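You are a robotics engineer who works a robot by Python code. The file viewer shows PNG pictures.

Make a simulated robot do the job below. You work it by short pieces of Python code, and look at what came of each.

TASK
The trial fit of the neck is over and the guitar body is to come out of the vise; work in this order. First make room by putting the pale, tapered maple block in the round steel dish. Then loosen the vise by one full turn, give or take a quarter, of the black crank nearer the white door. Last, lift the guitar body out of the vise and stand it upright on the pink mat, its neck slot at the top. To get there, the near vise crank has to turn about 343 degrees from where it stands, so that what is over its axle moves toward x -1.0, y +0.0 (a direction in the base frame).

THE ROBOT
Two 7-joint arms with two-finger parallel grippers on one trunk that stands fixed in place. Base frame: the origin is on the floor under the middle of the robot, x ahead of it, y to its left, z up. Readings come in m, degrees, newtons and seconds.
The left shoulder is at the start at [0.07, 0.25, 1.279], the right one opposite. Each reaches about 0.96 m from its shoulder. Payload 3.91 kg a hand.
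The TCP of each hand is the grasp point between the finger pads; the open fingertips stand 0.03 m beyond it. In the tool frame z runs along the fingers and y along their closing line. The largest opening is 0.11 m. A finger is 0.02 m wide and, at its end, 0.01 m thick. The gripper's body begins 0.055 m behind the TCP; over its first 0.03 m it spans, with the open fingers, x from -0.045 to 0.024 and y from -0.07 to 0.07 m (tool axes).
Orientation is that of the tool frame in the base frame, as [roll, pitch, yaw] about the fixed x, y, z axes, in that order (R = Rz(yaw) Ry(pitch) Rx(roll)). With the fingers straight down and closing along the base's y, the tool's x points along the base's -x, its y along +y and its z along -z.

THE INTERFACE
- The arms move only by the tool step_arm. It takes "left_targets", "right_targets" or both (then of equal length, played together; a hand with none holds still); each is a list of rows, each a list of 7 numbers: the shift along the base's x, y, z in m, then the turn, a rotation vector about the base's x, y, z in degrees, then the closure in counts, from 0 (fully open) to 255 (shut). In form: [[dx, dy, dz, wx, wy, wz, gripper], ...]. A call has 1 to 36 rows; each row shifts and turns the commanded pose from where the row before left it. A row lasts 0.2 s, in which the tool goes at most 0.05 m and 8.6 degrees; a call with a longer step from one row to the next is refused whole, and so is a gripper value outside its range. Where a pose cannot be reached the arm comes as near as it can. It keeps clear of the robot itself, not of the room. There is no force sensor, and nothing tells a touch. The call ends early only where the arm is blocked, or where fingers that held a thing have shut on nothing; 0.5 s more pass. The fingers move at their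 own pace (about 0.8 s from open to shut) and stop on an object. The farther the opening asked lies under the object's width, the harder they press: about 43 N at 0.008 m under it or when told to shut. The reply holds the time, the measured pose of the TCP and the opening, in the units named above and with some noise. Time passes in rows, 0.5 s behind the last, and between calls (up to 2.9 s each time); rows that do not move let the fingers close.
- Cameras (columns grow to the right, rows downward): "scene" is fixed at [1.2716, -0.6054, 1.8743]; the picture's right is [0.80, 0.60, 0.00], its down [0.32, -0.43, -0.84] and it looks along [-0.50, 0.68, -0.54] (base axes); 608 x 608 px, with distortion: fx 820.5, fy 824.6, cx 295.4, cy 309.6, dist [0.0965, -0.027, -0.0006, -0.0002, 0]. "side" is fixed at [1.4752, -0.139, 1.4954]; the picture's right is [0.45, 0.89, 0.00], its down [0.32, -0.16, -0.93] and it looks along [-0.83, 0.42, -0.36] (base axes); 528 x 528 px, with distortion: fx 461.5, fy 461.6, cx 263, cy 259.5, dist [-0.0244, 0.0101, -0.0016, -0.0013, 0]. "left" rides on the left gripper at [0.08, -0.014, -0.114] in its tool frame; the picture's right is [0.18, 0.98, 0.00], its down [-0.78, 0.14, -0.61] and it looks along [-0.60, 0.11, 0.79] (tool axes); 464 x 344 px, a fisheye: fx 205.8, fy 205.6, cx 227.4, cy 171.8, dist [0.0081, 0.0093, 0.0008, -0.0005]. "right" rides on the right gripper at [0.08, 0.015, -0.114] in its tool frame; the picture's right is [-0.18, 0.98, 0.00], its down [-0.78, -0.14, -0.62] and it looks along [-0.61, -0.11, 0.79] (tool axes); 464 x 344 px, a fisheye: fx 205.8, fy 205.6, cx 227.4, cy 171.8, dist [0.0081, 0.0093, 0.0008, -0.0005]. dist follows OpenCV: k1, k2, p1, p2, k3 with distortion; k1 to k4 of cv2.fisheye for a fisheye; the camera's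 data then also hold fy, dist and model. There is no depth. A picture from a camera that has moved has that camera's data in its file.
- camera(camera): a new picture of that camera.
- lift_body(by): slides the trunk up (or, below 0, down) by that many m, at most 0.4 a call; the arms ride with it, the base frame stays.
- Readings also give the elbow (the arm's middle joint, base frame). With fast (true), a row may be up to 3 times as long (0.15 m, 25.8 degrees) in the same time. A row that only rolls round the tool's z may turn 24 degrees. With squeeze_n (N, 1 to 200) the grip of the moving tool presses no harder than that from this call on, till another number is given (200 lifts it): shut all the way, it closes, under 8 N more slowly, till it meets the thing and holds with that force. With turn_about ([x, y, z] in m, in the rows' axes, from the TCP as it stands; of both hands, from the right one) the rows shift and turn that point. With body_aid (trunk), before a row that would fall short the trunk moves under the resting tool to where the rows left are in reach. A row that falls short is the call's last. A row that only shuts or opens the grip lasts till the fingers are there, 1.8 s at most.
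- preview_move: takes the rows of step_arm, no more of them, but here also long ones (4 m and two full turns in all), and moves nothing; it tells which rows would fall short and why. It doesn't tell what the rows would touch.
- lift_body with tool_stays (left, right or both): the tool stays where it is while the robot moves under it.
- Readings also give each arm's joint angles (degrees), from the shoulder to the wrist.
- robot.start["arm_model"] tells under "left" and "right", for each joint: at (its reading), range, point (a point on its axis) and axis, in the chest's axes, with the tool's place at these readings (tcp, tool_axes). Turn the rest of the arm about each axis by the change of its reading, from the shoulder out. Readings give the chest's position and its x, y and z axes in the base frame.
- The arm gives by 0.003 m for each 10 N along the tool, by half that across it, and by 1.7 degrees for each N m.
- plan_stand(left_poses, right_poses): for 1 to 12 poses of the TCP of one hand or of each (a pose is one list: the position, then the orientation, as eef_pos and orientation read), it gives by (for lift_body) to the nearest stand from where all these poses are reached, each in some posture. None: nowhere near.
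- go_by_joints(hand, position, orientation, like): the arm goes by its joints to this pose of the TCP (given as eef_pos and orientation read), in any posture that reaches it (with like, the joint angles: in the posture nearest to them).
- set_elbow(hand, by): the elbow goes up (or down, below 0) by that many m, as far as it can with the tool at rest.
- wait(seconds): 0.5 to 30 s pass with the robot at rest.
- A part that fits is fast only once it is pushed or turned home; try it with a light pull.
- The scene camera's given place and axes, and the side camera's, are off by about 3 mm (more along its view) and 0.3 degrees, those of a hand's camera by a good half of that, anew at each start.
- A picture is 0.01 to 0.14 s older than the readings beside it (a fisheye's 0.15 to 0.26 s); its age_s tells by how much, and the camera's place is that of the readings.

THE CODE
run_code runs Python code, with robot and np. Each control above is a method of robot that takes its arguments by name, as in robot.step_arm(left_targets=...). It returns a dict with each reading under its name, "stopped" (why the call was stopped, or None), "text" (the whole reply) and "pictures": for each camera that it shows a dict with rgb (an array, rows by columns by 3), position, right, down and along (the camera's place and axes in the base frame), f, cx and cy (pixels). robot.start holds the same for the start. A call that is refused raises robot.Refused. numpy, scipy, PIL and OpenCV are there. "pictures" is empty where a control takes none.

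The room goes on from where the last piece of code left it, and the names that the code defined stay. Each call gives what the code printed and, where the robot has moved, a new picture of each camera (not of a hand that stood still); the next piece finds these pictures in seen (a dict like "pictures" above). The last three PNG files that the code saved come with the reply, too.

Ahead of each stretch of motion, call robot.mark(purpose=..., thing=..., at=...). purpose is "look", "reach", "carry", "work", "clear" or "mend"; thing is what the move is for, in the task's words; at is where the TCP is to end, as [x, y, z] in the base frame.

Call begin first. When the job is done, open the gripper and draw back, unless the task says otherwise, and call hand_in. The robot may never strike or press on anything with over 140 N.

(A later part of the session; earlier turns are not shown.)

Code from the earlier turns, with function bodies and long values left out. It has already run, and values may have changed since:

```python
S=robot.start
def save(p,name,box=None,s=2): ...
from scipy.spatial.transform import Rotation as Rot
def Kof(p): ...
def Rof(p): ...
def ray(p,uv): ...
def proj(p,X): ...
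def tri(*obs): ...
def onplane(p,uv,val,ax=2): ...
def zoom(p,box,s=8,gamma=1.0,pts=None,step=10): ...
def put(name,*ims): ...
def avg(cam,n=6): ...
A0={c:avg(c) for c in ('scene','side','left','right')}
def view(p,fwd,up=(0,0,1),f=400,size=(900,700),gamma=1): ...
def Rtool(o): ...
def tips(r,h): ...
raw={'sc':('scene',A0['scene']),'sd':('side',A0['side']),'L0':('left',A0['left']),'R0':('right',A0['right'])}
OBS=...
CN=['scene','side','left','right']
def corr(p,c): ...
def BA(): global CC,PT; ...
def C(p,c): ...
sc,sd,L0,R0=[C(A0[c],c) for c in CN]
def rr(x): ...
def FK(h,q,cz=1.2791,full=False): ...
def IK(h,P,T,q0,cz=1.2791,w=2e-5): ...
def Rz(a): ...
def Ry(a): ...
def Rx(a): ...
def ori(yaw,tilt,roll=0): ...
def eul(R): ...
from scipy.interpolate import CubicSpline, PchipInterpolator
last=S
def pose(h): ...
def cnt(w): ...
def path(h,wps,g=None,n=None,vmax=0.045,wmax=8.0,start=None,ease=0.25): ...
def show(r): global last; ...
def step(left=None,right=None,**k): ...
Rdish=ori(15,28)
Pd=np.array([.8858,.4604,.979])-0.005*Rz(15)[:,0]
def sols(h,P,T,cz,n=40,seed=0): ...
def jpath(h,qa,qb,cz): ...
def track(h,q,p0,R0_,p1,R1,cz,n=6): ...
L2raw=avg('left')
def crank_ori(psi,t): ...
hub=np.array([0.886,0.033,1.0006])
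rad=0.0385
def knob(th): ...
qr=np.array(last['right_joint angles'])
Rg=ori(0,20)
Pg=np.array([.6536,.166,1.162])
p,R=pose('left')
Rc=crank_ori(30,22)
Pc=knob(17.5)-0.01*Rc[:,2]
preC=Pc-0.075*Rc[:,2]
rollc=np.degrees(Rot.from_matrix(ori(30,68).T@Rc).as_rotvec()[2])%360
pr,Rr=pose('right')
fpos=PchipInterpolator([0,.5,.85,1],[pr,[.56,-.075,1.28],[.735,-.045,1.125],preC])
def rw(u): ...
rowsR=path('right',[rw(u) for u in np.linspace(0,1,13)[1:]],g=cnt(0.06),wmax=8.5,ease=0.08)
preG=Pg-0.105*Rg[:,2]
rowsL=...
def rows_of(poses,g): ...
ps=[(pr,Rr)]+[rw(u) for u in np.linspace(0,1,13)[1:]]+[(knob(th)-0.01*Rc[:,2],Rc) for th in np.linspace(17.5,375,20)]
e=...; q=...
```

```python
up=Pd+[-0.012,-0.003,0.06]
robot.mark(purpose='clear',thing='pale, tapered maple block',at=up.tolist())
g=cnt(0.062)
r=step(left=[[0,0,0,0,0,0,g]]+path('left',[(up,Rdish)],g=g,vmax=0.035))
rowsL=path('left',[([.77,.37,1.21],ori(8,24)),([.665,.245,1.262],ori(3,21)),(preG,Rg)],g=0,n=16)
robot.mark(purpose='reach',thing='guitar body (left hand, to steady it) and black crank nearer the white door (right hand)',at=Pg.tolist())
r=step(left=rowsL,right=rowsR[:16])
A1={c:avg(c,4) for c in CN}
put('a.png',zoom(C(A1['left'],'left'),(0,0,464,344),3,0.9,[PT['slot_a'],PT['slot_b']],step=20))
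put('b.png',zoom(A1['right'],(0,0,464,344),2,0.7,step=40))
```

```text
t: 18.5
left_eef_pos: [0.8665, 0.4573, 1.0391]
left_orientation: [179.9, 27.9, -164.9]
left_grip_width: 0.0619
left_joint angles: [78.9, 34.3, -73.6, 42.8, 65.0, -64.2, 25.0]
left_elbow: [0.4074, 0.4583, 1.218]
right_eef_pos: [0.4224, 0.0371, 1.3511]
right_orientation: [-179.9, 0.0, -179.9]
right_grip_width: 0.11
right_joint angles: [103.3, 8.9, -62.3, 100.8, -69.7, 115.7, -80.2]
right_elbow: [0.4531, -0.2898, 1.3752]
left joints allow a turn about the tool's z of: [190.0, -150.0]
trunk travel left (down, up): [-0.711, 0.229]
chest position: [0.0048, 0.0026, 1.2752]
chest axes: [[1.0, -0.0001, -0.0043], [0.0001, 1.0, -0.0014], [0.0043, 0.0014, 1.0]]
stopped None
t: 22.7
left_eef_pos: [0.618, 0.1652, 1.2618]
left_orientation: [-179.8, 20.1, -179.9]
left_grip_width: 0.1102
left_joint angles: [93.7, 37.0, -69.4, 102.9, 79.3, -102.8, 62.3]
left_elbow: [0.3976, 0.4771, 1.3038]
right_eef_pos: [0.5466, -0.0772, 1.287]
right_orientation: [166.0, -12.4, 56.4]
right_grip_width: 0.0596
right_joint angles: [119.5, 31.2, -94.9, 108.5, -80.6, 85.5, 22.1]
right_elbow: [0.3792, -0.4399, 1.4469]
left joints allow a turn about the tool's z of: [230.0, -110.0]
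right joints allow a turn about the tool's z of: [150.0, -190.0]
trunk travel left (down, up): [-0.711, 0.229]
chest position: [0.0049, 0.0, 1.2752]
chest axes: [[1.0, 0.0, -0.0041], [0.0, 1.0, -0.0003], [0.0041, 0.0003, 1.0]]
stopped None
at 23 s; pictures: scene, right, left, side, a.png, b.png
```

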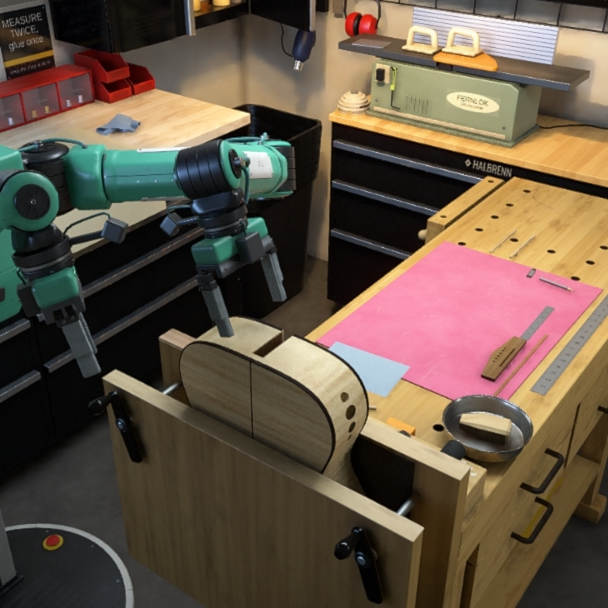

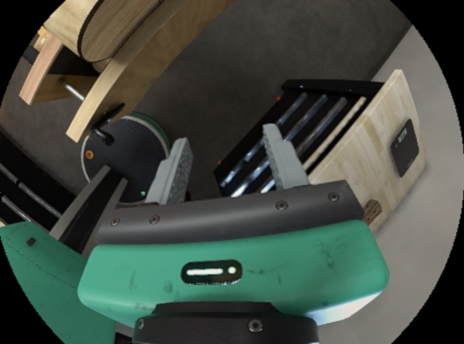

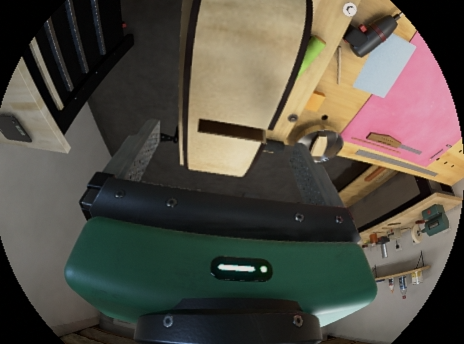

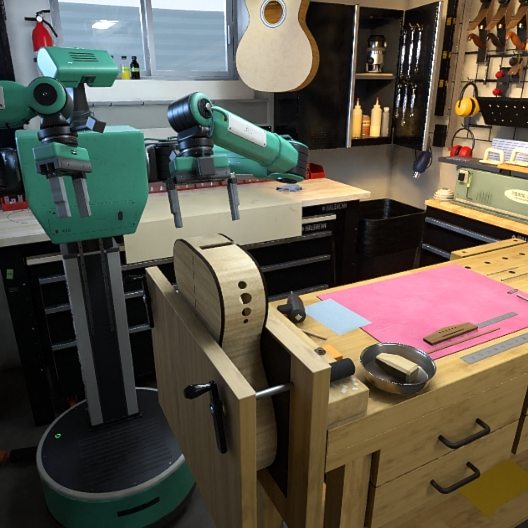

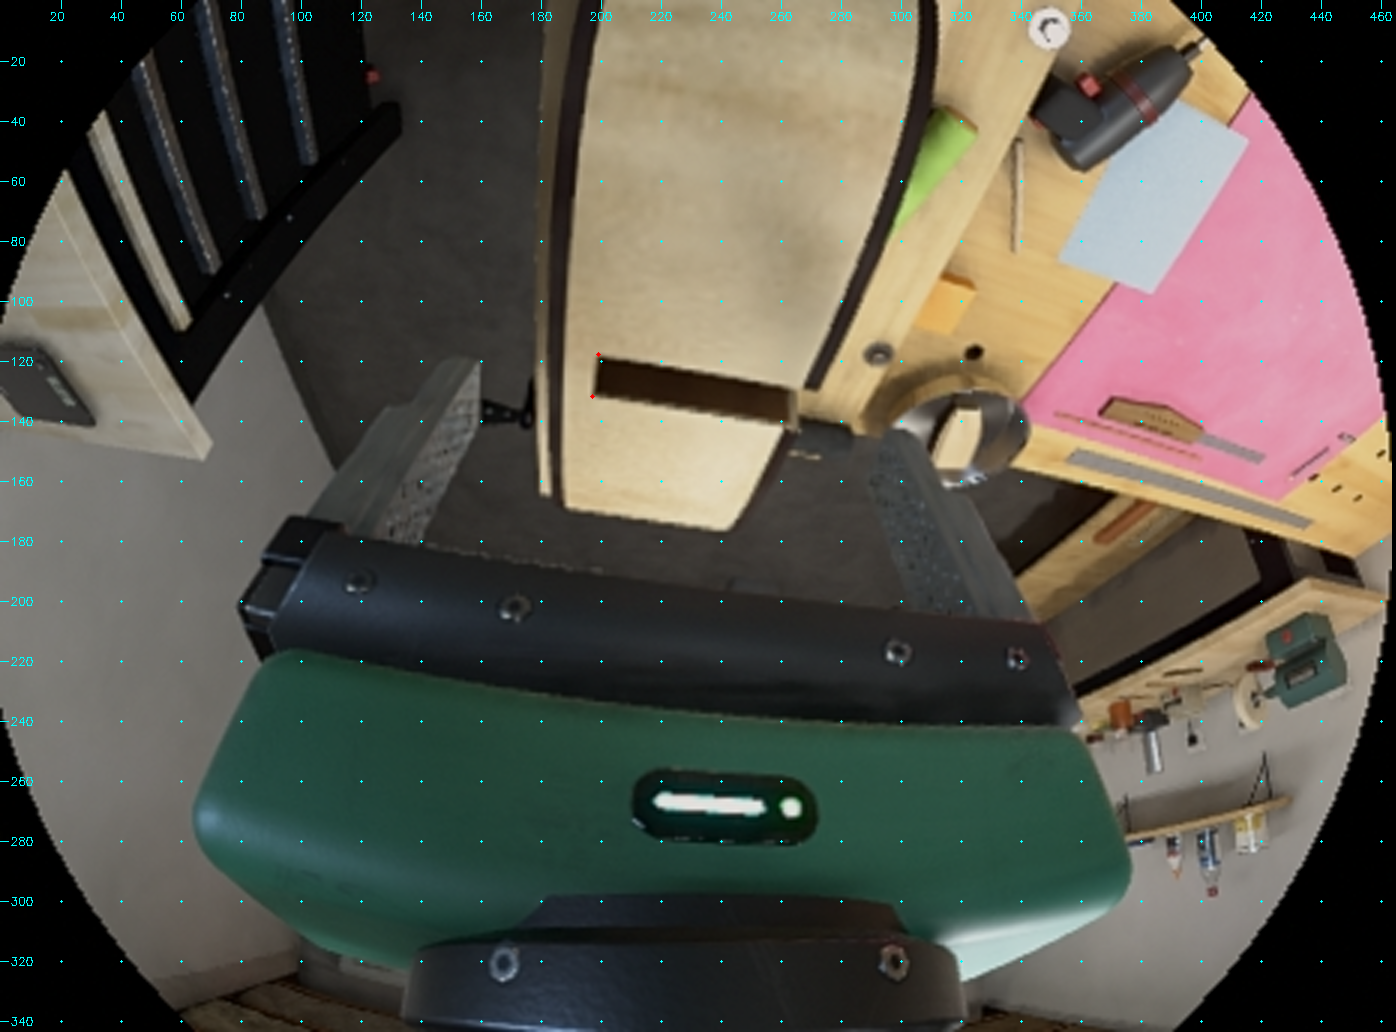

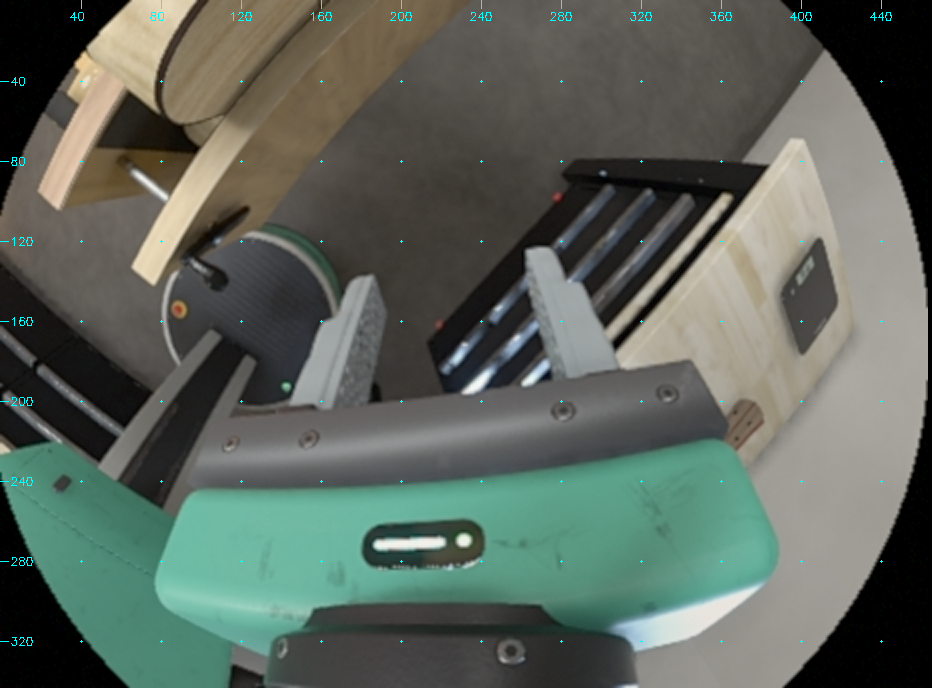

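```python
L3=C(A1['left'],'left')
put('a.png',zoom(L3,(150,70,310,185),8,0.8))
for uv in [(181.3,116),(188,116),(267.5,129.5),(273,130),(182,100),(284,105),(181.5,140),(265.5,143)]:
    print(uv,onplane(L3,uv,1.194))
print(tri((sc,(283.2,328.5)),(L3,(273,130)),(sd,(233.3,240.5))))
print(onplane(sc,(250,360),1.194),onplane(sc,(252,438),0.1185,1))
# outline of the body from the side camera's view of its +y edge
for uv in [(262,325),(260,340),(261,355),(266,378),(273,405),(276.5,425),(277,445),(275,458),(271,465)]:
    print(uv,onplane(sd,uv,0.212,1))
for uv in [(308,110),(302,102),(296,84),(291,71),(287,66.5)]: print('R0',onplane(R0,uv,0.212,1))
print('pad corner',onplane(sd,(286,497.5),0.213,1))
circ=rows_of([(preC,Rc)]+[(knob(th)-0.01*Rc[:,2],Rc) for th in np.linspace(17.5,375,18)],100)
print(robot.preview_move(right_targets=rowsR[16:]+circ)['text'])
```

```text
(181.3, 116) [0.6442 0.1197 1.194 ]
(188, 116) [0.643  0.1265 1.194 ]
(267.5, 129.5) [0.6433 0.2077 1.194 ]
(273, 130) [0.6425 0.2135 1.194 ]
(182, 100) [0.6235 0.1203 1.194 ]
(284, 105) [0.6082 0.2123 1.194 ]
(181.5, 140) [0.6817 0.1198 1.194 ]
(265.5, 143) [0.6643 0.2124 1.194 ]
(array([0.6422, 0.213 , 1.194 ]), [[-0.1, 0.1], [-0.4, -0.3], [0.3, -0.2]])
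[0.6533 0.1209 1.194 ] [0.6538 0.1185 1.0525]
(262, 325) [0.773  0.212  1.0622]
(260, 340) [0.7641 0.212  1.0244]
(261, 355) [0.7682 0.212  0.9924]
(266, 378) [0.79   0.212  0.9519]
(273, 405) [0.8201 0.212  0.9079]
(276.5, 425) [0.8353 0.212  0.8706]
(277, 445) [0.8383 0.212  0.8231]
(275, 458) [0.8306 0.212  0.7829]
(271, 465) [0.8135 0.212  0.749 ]
R0 [0.534  0.212  1.0231]
R0 [0.5298 0.212  0.9775]
R0 [0.494 0.212 0.93 ]
R0 [0.4657 0.212  0.888 ]
R0 [0.4594 0.212  0.8467]
pad corner [0.8767 0.213  0.7197]
every row is in reach
at 23 s; pictures: scene, side, a.png
```

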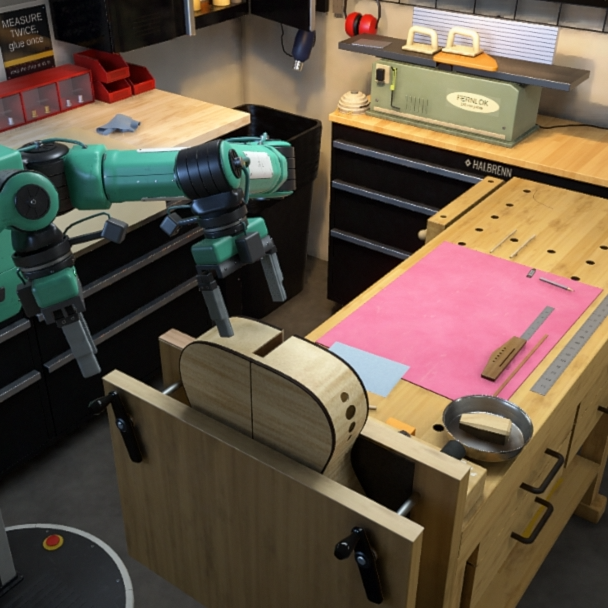

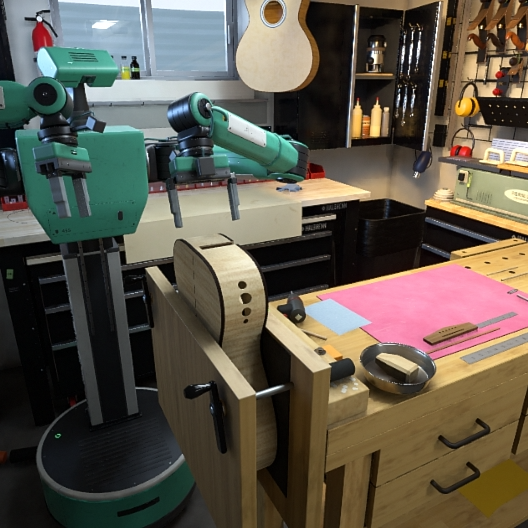

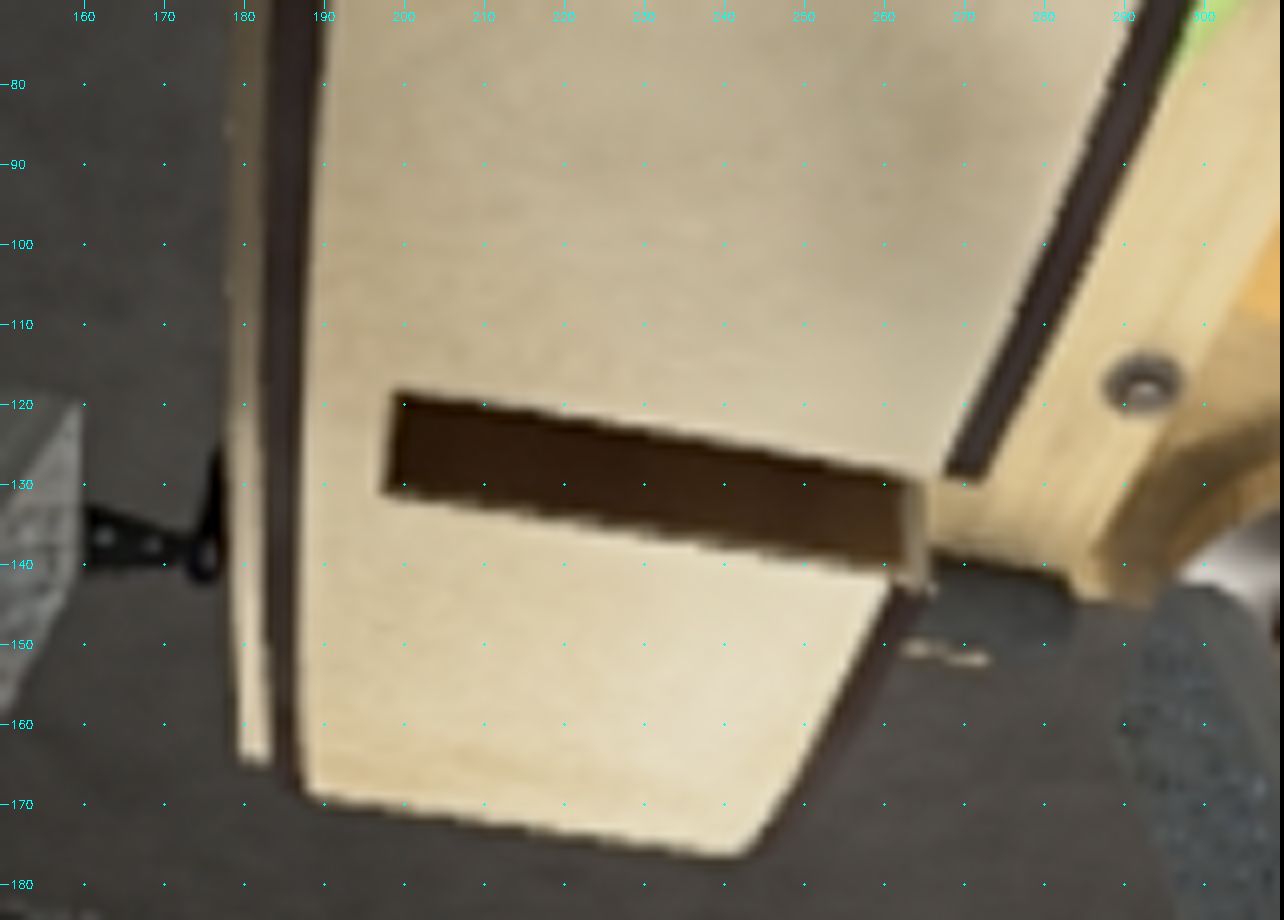

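```python
Pg=np.array([.6536,.1667,1.162])
rest=rowsR[16:]
rowsL=path('left',[(Pg,Rg)],g=0,n=9)
rowsL+= [[0,0,0,0,0,0,0]]*(len(rest)-len(rowsL))
robot.mark(purpose='reach',thing='black crank nearer the white door (right hand); guitar body (left hand, to steady it)',at=Pc.tolist())
r=step(left=rowsL,right=rest);print(Pg,preC,eul(Rc))
A2={c:avg(c,5) for c in CN}
R2=C(A2['right'],'right')
put('a.png',zoom(R2,(130,20,330,190),7,0.55,[PT[k] for k in('hubF','knobF','ballF','tailF','jaw_fo')]))
put('b.png',zoom(C(A2['side'],'side'),(160,190,270,300),7,0.8),zoom(C(A2['scene'],'scene'),(200,270,330,410),5,0.8))
```

```text
t: 26.8
left_eef_pos: [0.6535, 0.1686, 1.1621]
left_orientation: [-179.8, 20.1, -179.9]
left_grip_width: 0.1102
left_joint angles: [85.7, 37.6, -74.2, 100.7, 71.2, -93.5, 59.8]
left_elbow: [0.3985, 0.4808, 1.2533]
right_eef_pos: [0.8046, -0.0081, 1.07]
right_orientation: [-112.6, 11.3, -64.5]
right_grip_width: 0.0596
right_joint angles: [67.0, 22.9, -74.0, 81.0, -154.8, 34.3, 149.1]
right_elbow: [0.4176, -0.3886, 1.1326]
left joints allow a turn about the tool's z of: [230.0, -120.0]
right joints allow a turn about the tool's z of: [90.0, -360.0]
trunk travel left (down, up): [-0.711, 0.229]
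chest position: [0.0061, 0.0002, 1.2759]
chest axes: [[1.0, -0.0001, -0.0046], [0.0001, 1.0, -0.0004], [0.0046, 0.0004, 1.0]]
stopped None
[0.6536 0.1667 1.162 ] [ 0.80617082 -0.00640531  1.06915966] [-112.46, 11.3, -64.63]
at 27 s; pictures: scene, right, left, side, a.png, b.png
```

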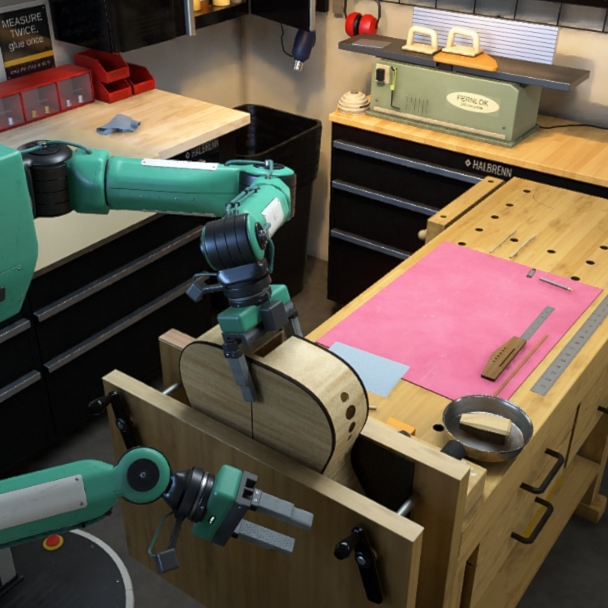

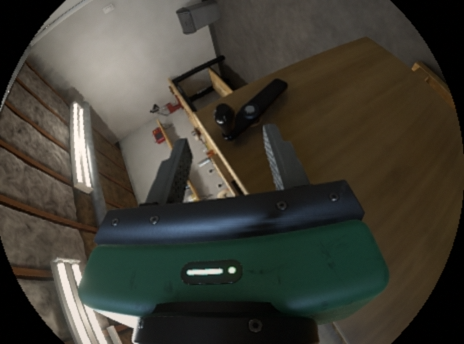

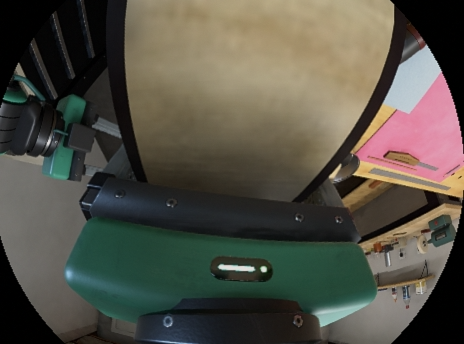

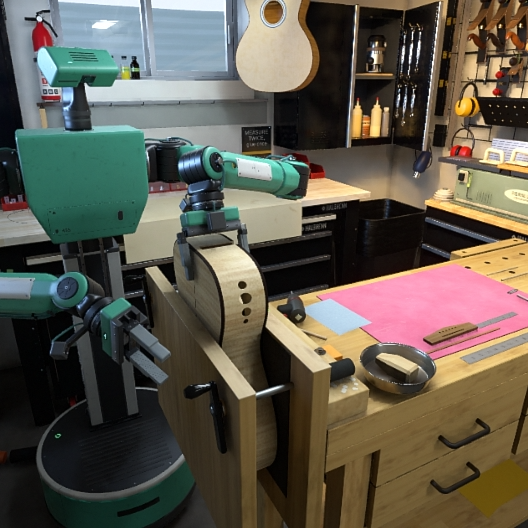

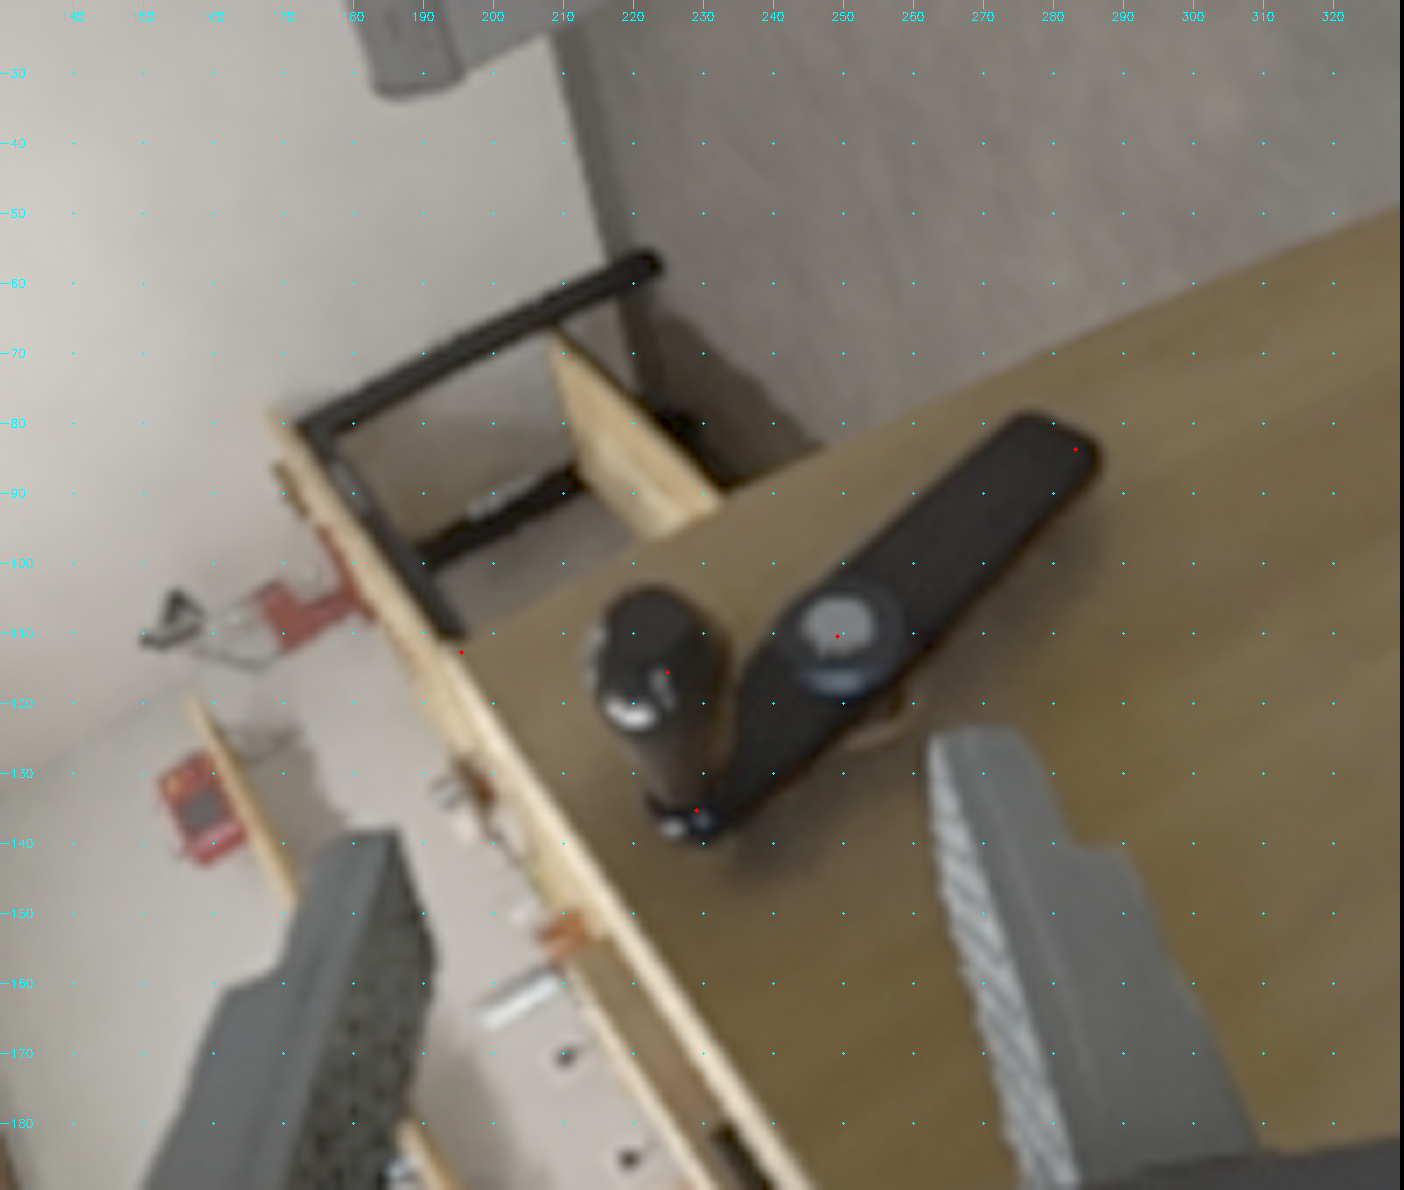

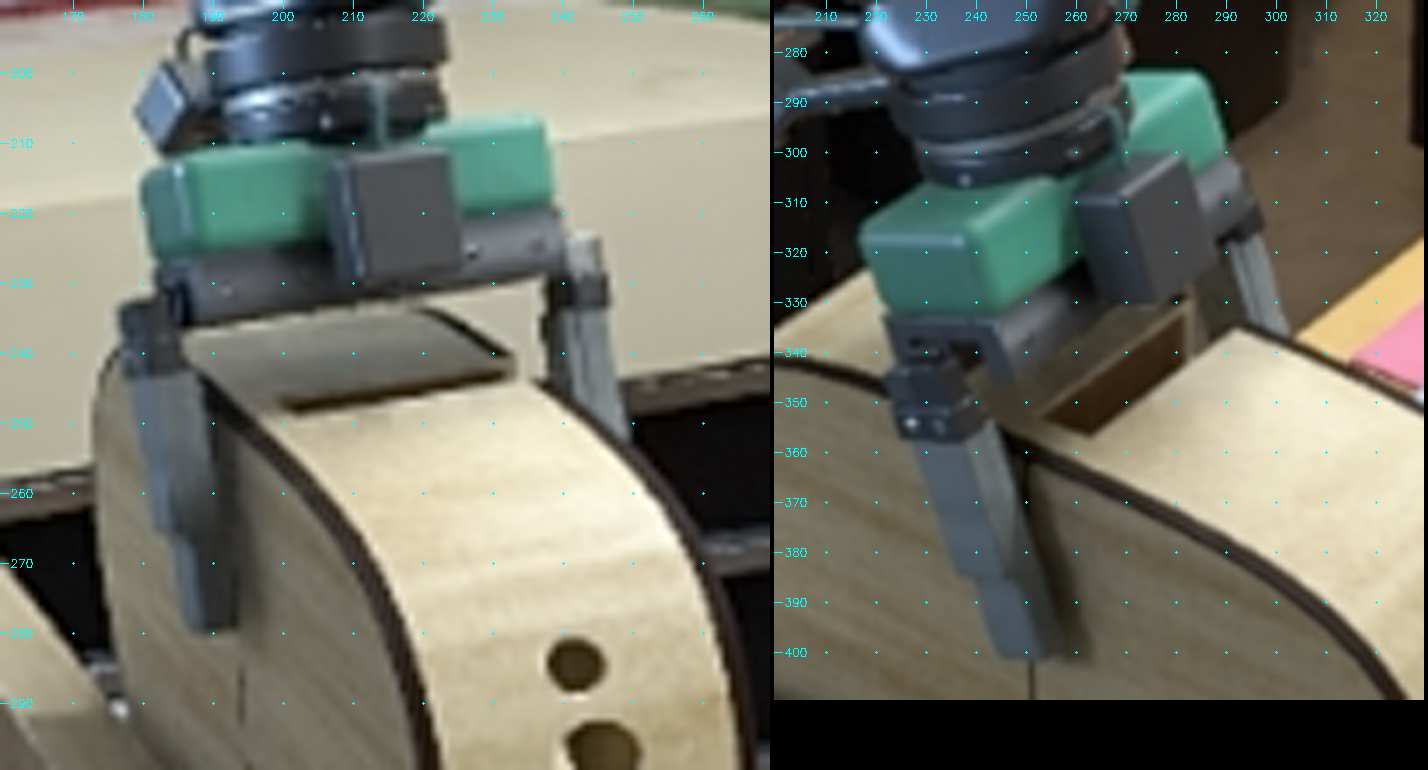

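```python
raw['R2']=('right',A2['right']);raw['L3']=('left',A1['left']);raw['L2']=('left',L2raw)
OBS['hubF']['R2']=(249.3,108.8);OBS['knobF']['R2']=(223.3,114);OBS['ballF']['R2']=(228,134.3);OBS['jaw_fo']['R2']=(194.3,111.3)
OBS['slot_a']['L3']=(198.6,118);OBS['slot_b']['L3']=(197.2,131);OBS['ballF']['L3']=(174.8,139.3);OBS['dish']['L2']=(233.7,78.5)
OBS['pap_b']['L3']=(383.7,97.3);OBS['pap_c']['L3']=(352.3,85.7);OBS['pap_a']['L3']=(415.7,47);OBS['dog5']['L3']=(324.5,117)
BA()
for n in('hubF','knobF','ballF','jaw_fo','slot_a','slot_b','mat_a','mat_b','mat_c','dog5','pap_b'): print(n,PT[n].round(4),[(k,(proj(corr(raw[k][1],CC[raw[k][0]]),PT[n])-uv).round(1).tolist()) for k,uv in OBS[n].items()])
for n in('knobF','ballF'):
    d=PT[n]-PT['hubF'];print(n,np.hypot(d[0],d[2]),np.degrees(np.arctan2(-d[0],d[2])))
sc,sd,L0,R0=[C(A0[c],c) for c in CN]
L4=C(A2['left'],'left');R2=C(A2['right'],'right')
print('knob dia',20.5/205.8*np.linalg.norm(R2['position']-PT['knobF']))
put('a.png',zoom(L4,(70,100,390,230),4,0.6,[[x,y,1.194] for x in(.60,.61,.62,.63) for y in(.1205,.2128)]))
print(robot.camera(camera='right')['text'])
```

```text
rms 0.483794244380439
scene [0.8 0.6 3. ] [-0.3  -0.06 -0.11]
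side [-1.9 -0.8  4.7] [ 0.03  0.16 -0.1 ]
left [-0.5  1.6 -3.1] [0.06 0.02 0.09]
right [ 2.   1.  -0.6] [ 0.08 -0.05 -0.  ]
hubF [0.886  0.0611 1.0006] [('sc', [-0.1, -0.1]), ('sd', [-0.1, 0.8]), ('R2', [-0.1, 0.2])]
knobF [0.8742 0.0321 1.0379] [('sc', [0.1, -0.2]), ('sd', [-0.2, 0.1]), ('R2', [0.0, -0.0])]
ballF [0.8744 0.0695 1.0388] [('sc', [0.0, -0.5]), ('sd', [-0.1, 0.2]), ('R2', [0.1, -0.1]), ('L3', [-0.1, 0.0])]
jaw_fo [0.9481 0.0841 1.0553] [('sc', [0.1, 0.1]), ('sd', [-0.1, -0.0]), ('R2', [0.0, 0.1])]
slot_a [0.6448 0.1364 1.1945] [('sc', [0.0, 0.1]), ('sd', [-0.1, -0.2]), ('L3', [0.1, 0.0])]
slot_b [0.6639 0.1361 1.1947] [('sc', [-0.2, 0.3]), ('sd', [0.2, -0.2]), ('L3', [0.0, 0.1])]
mat_a [0.4803 0.5278 0.932 ] [('sc', [0.2, -0.4]), ('sd', [-0.3, 0.3]), ('R0', [-0.2, -0.1]), ('L0', [0.1, 0.1])]
mat_b [0.4809 1.0802 0.9321] [('sc', [0.2, 0.1]), ('sd', [-0.1, -0.2]), ('L0', [0.0, -0.1])]
mat_c [0.8717 1.0829 0.9289] [('sc', [-0.0, 0.0]), ('R0', [0.0, 0.0])]
dog5 [0.8058 0.4437 0.9293] [('sc', [0.0, -0.0]), ('R0', [0.2, -0.0]), ('L3', [-0.2, -0.1])]
pap_b [0.6781 0.5673 0.9337] [('sc', [-0.1, -0.2]), ('sd', [0.1, 0.1]), ('R0', [-0.3, -0.0]), ('L0', [0.2, 0.0]), ('L3', [-0.2, 0.1])]
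knobF 0.039155164693263876 17.511400854241145
ballF 0.03992564128453243 16.959287209708027
knob dia 0.02149451986326627
taken
at 27 s; pictures: a.png
```

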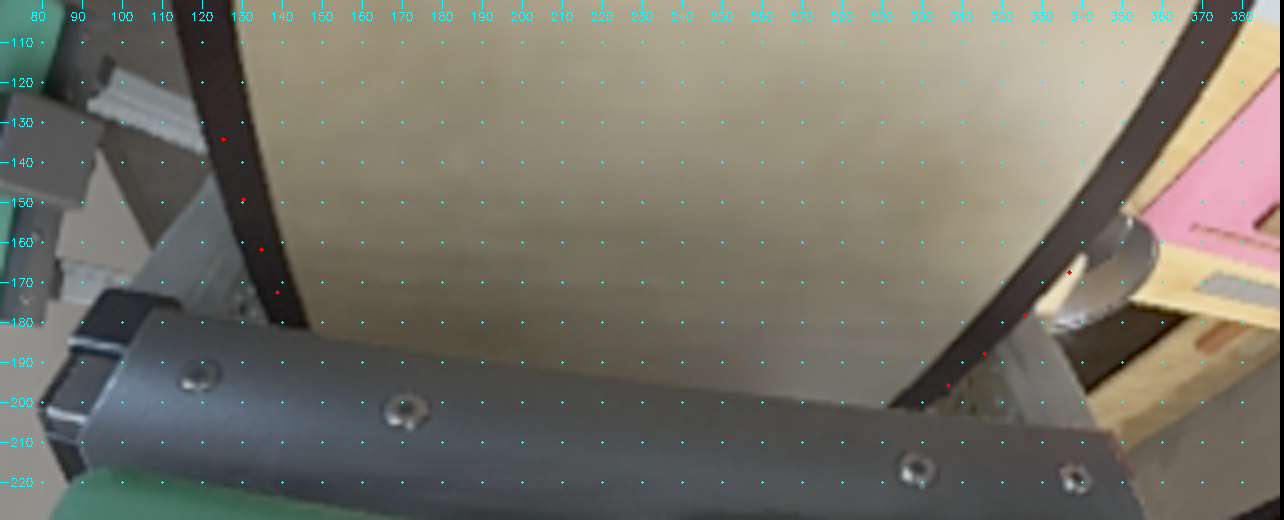

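```python
def cam_in_tool(h):
    p=A0[h];R=Rtool(S[h+'_orientation']);return R.T@(p['position']-np.array(S[h+'_eef_pos'])),R.T@Rof(p).T
def settled(h,p=None):
    p=p or avg(h,4);t,Rt=cam_in_tool(h);R=Rof(p).T@Rt.T;U,_,V=np.linalg.svd(R);R=U@V
    return p['position']-R@t,R
pl,Rl=settled('left');pr,Rr=settled('right');print(pl,eul(Rl),pr,eul(Rr))
hub=np.array([0.886,0.032,1.0006]);rad=0.0395
Pc=knob(17.3)-0.01*Rc[:,2]
rowsR=path('right',[(Pc,Rc)],start=(pr,Rr),vmax=0.022)
n=len(rowsR)
dy=float(np.clip(0.1659-pl[1],-0.003,0.003))
rowsL=[[0,dy,0,0,0,0,255]]+[[0,0,0,0,0,0,255]]*(n-1)
robot.mark(purpose='reach',thing='black crank nearer the white door (right hand); guitar body (left hand, to steady it)',at=Pc.tolist())
r=step(left=rowsL,right=rowsR);print(Pc)
A3={c:avg(c,4) for c in CN};R3=C(A3['right'],'right')
print(settled('right',A3['right'])[0],settled('left',A3['left'])[0])
put('a.png',zoom(R3,(130,40,330,210),5,0.55,[PT[k] for k in('hubF','knobF','ballF','tailF')]))
put('b.png',zoom(C(A3['side'],'side'),(130,340,250,460),6,0.6),zoom(C(A3['scene'],'scene'),(280,490,410,608),6,0.6))
```

```text
[0.65202783 0.16973586 1.16190196] [-179.93, 20.03, 179.88] [ 0.80363042 -0.0085765   1.06812949] [-112.51, 11.18, -64.3]
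t: 28.3
left_eef_pos: [0.6541, 0.166, 1.1613]
left_orientation: [179.9, 19.9, -179.9]
left_grip_width: 0.092
left_joint angles: [85.7, 37.1, -74.4, 100.4, 71.1, -93.7, 60.0]
left_elbow: [0.3983, 0.4769, 1.2571]
right_eef_pos: [0.8657, 0.0282, 1.0441]
right_orientation: [-112.6, 11.5, -64.9]
right_grip_width: 0.0596
right_joint angles: [67.6, 11.8, -72.9, 61.0, -150.3, 26.6, 140.8]
right_elbow: [0.4371, -0.3126, 1.1296]
left joints allow a turn about the tool's z of: [230.0, -120.0]
right joints allow a turn about the tool's z of: [90.0, -360.0]
trunk travel left (down, up): [-0.711, 0.229]
chest position: [0.006, -0.0, 1.2764]
chest axes: [[1.0, -0.0001, -0.0045], [0.0001, 1.0, -0.0002], [0.0045, 0.0002, 1.0]]
stopped None
[0.86622404 0.02736408 1.04205912]
[0.86473734 0.02682211 1.04455064] [0.65238069 0.16554047 1.16118375]
at 28 s; pictures: scene, right, left, side, a.png, b.png
```

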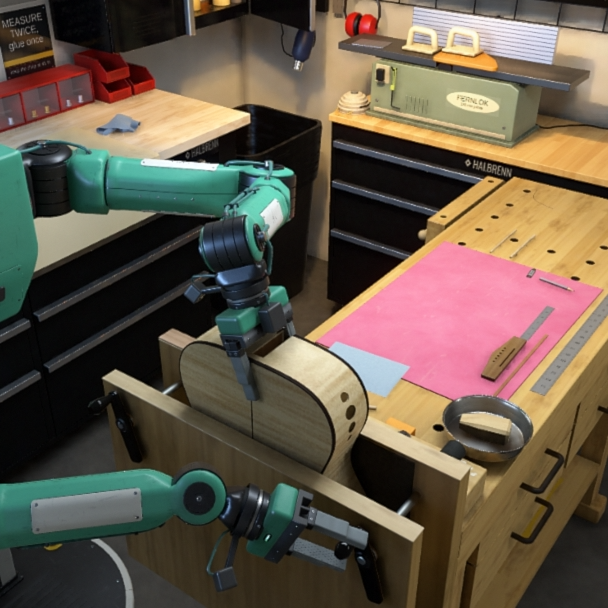

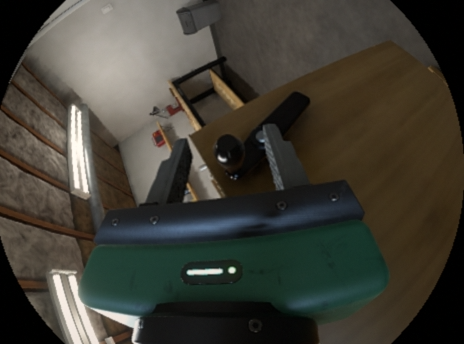

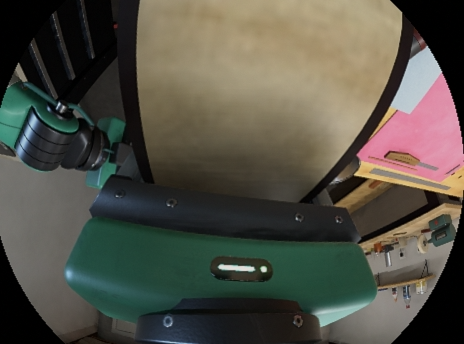

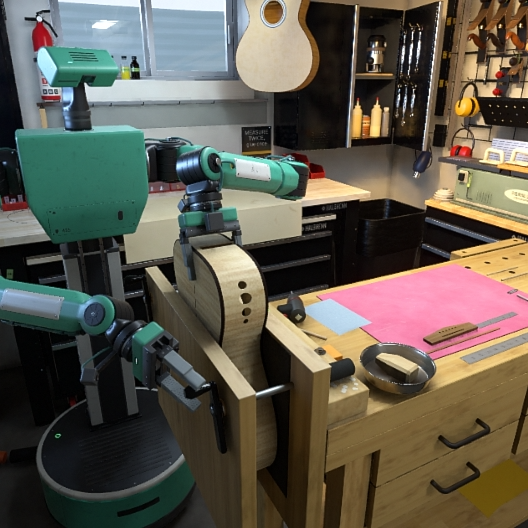

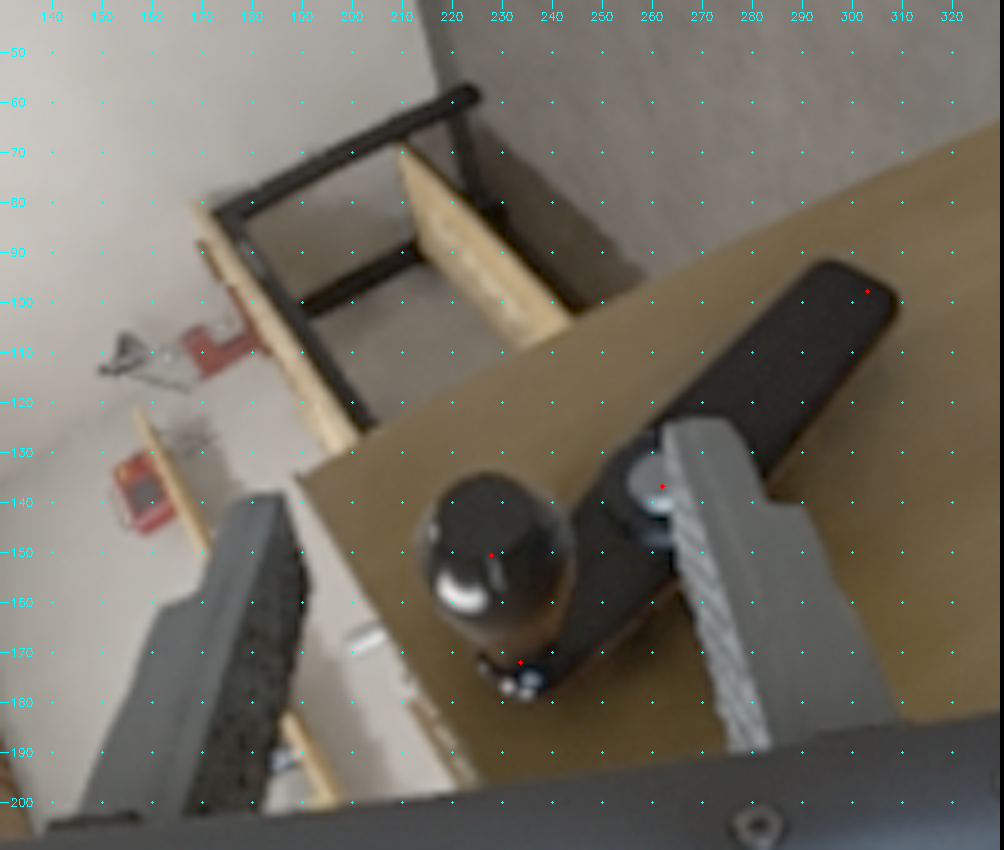

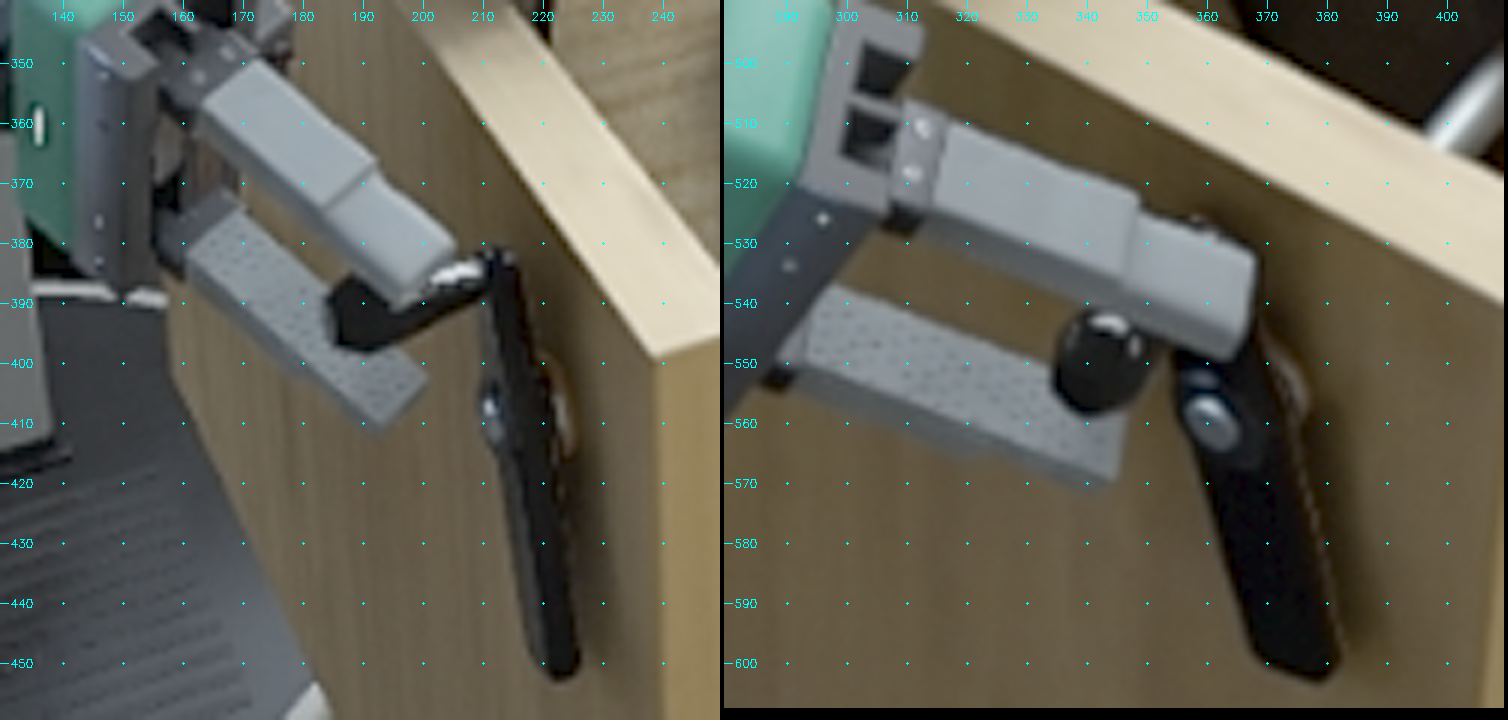

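```python
g=cnt(0.0175)
r=step(right=[[0.001,0,-0.002,0,0,0,g],[0,0,0,0,0,0,g]])
def arc(a,b,n,dy=0):
    K=np.array([knob(t) for t in np.linspace(a,b,n+1)]);d=np.diff(K,axis=0);d[:,1]=dy/n
    return np.c_[d,np.zeros((n,3)),np.full(n,g)].tolist()
def crankview(th):
    B={c:C(avg(c,3),c) for c in('scene','side','right')}
    u=np.array([-np.sin(np.radians(th)),0,np.cos(np.radians(th))])
    pts=[PT['hubF'],knob(th),np.array([.886,.07,1.0006])-0.074*u,PT['jaw_fo']]
    put('a.png',zoom(B['side'],(140,340,270,470),5,0.6,pts),zoom(B['scene'],(290,480,440,608),5,0.6,pts))
    put('b.png',zoom(B['right'],(110,30,350,220),4,0.55,pts))
    print('want',knob(th)-0.01*Rc[:,2]);return B
if 0.017<r['right_grip_width']<0.026 and not r['stopped']:
    robot.mark(purpose='work',thing='black crank nearer the white door',at=(knob(362)-0.01*Rc[:,2]).tolist())
    r=step(right=arc(17.3,107.3,8))
    B=crankview(107.3)
```

```text
t: 29.2
left_eef_pos: [0.6541, 0.166, 1.1613]
left_orientation: [179.9, 19.9, -179.9]
left_grip_width: 0.092
left_joint angles: [85.7, 37.0, -74.4, 100.3, 71.1, -93.7, 60.0]
left_elbow: [0.3983, 0.4769, 1.2571]
right_eef_pos: [0.8663, 0.0261, 1.0417]
right_orientation: [-112.8, 11.4, -64.8]
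right_grip_width: 0.0217
right_joint angles: [67.6, 11.7, -73.1, 60.4, -149.8, 26.2, 140.3]
right_elbow: [0.436, -0.3137, 1.1325]
right joints allow a turn about the tool's z of: [90.0, -360.0]
trunk travel left (down, up): [-0.711, 0.229]
chest position: [0.0058, -0.0001, 1.2764]
chest axes: [[1.0, 0.0, -0.0044], [0.0, 1.0, -0.0002], [0.0044, 0.0002, 1.0]]
stopped None
t: 31.1
left_eef_pos: [0.6541, 0.166, 1.1613]
left_orientation: [179.9, 19.8, -179.9]
left_grip_width: 0.092
left_joint angles: [85.7, 37.0, -74.3, 100.0, 71.2, -93.7, 59.8]
left_elbow: [0.4004, 0.4749, 1.2564]
right_eef_pos: [0.8417, 0.0265, 0.999]
right_orientation: [-111.4, 11.3, -64.8]
right_grip_width: 0.023
right_joint angles: [59.1, 11.9, -66.5, 64.1, -160.2, 26.3, 141.2]
right_elbow: [0.4138, -0.3159, 1.0803]
right joints allow a turn about the tool's z of: [90.0, -340.0]
trunk travel left (down, up): [-0.711, 0.229]
chest position: [0.0043, -0.0008, 1.2763]
chest axes: [[1.0, -0.0001, -0.0033], [0.0001, 1.0, 0.0002], [0.0033, -0.0002, 1.0]]
stopped None
want [0.8402573  0.02736408 0.99259976]
at 31 s; pictures: scene, right, side, a.png, b.png
```

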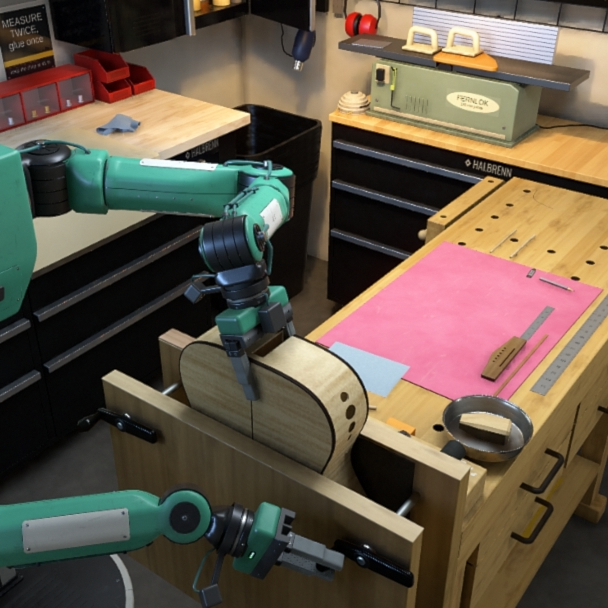

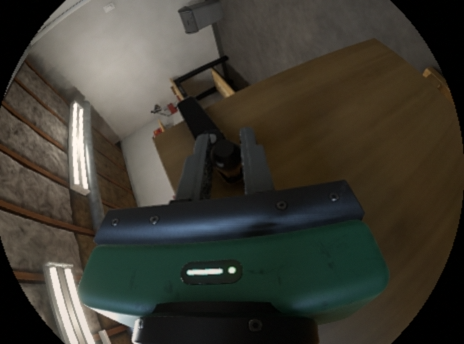

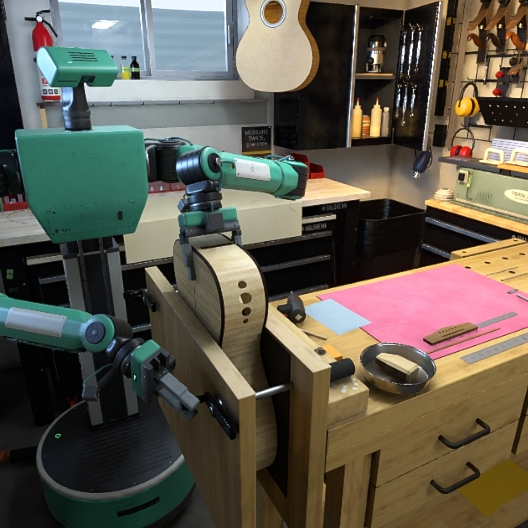

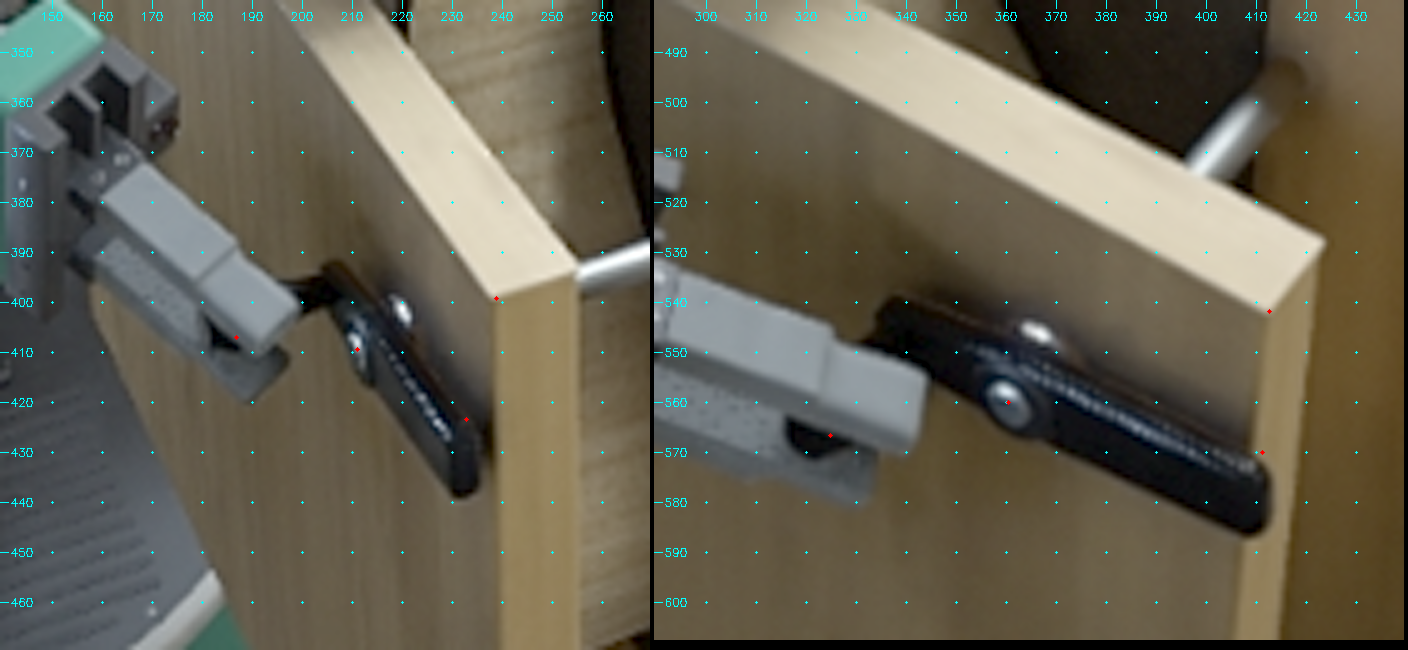

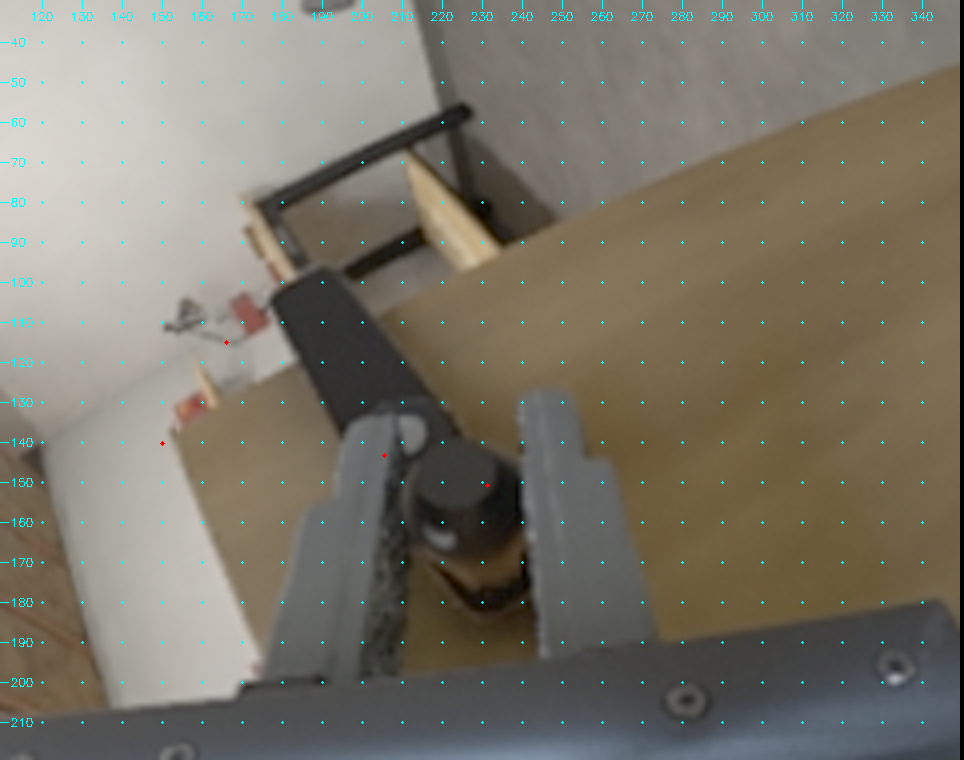

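```python
pv=robot.preview_move(right_targets=arc(107.3,371,22,-0.002));print(pv['text'])
if pv['text'].startswith('every'):
    r=step(right=arc(107.3,215.3,9,-0.001))
    B=crankview(215.3)
```

```text
every row is in reach
t: 33.5
left_eef_pos: [0.6561, 0.1652, 1.1612]
left_orientation: [-180.0, 19.5, -180.0]
left_grip_width: 0.092
left_joint angles: [86.0, 37.1, -74.1, 100.5, 71.6, -94.2, 60.1]
left_elbow: [0.4025, 0.4765, 1.2576]
right_eef_pos: [0.9066, 0.026, 0.9597]
right_orientation: [-112.7, 11.1, -65.4]
right_grip_width: 0.0219
right_joint angles: [67.2, 3.5, -79.7, 38.7, -142.5, 11.3, 134.9]
right_elbow: [0.4431, -0.2556, 1.1235]
right joints allow a turn about the tool's z of: [110.0, -350.0]
trunk travel left (down, up): [-0.711, 0.229]
chest position: [0.0113, 0.0009, 1.2756]
chest axes: [[1.0, 0.0, -0.0084], [0.0, 1.0, -0.0003], [0.0084, 0.0003, 1.0]]
stopped None
want [0.90079573 0.02736408 0.97210863]
at 34 s; pictures: scene, right, side, a.png, b.png
```

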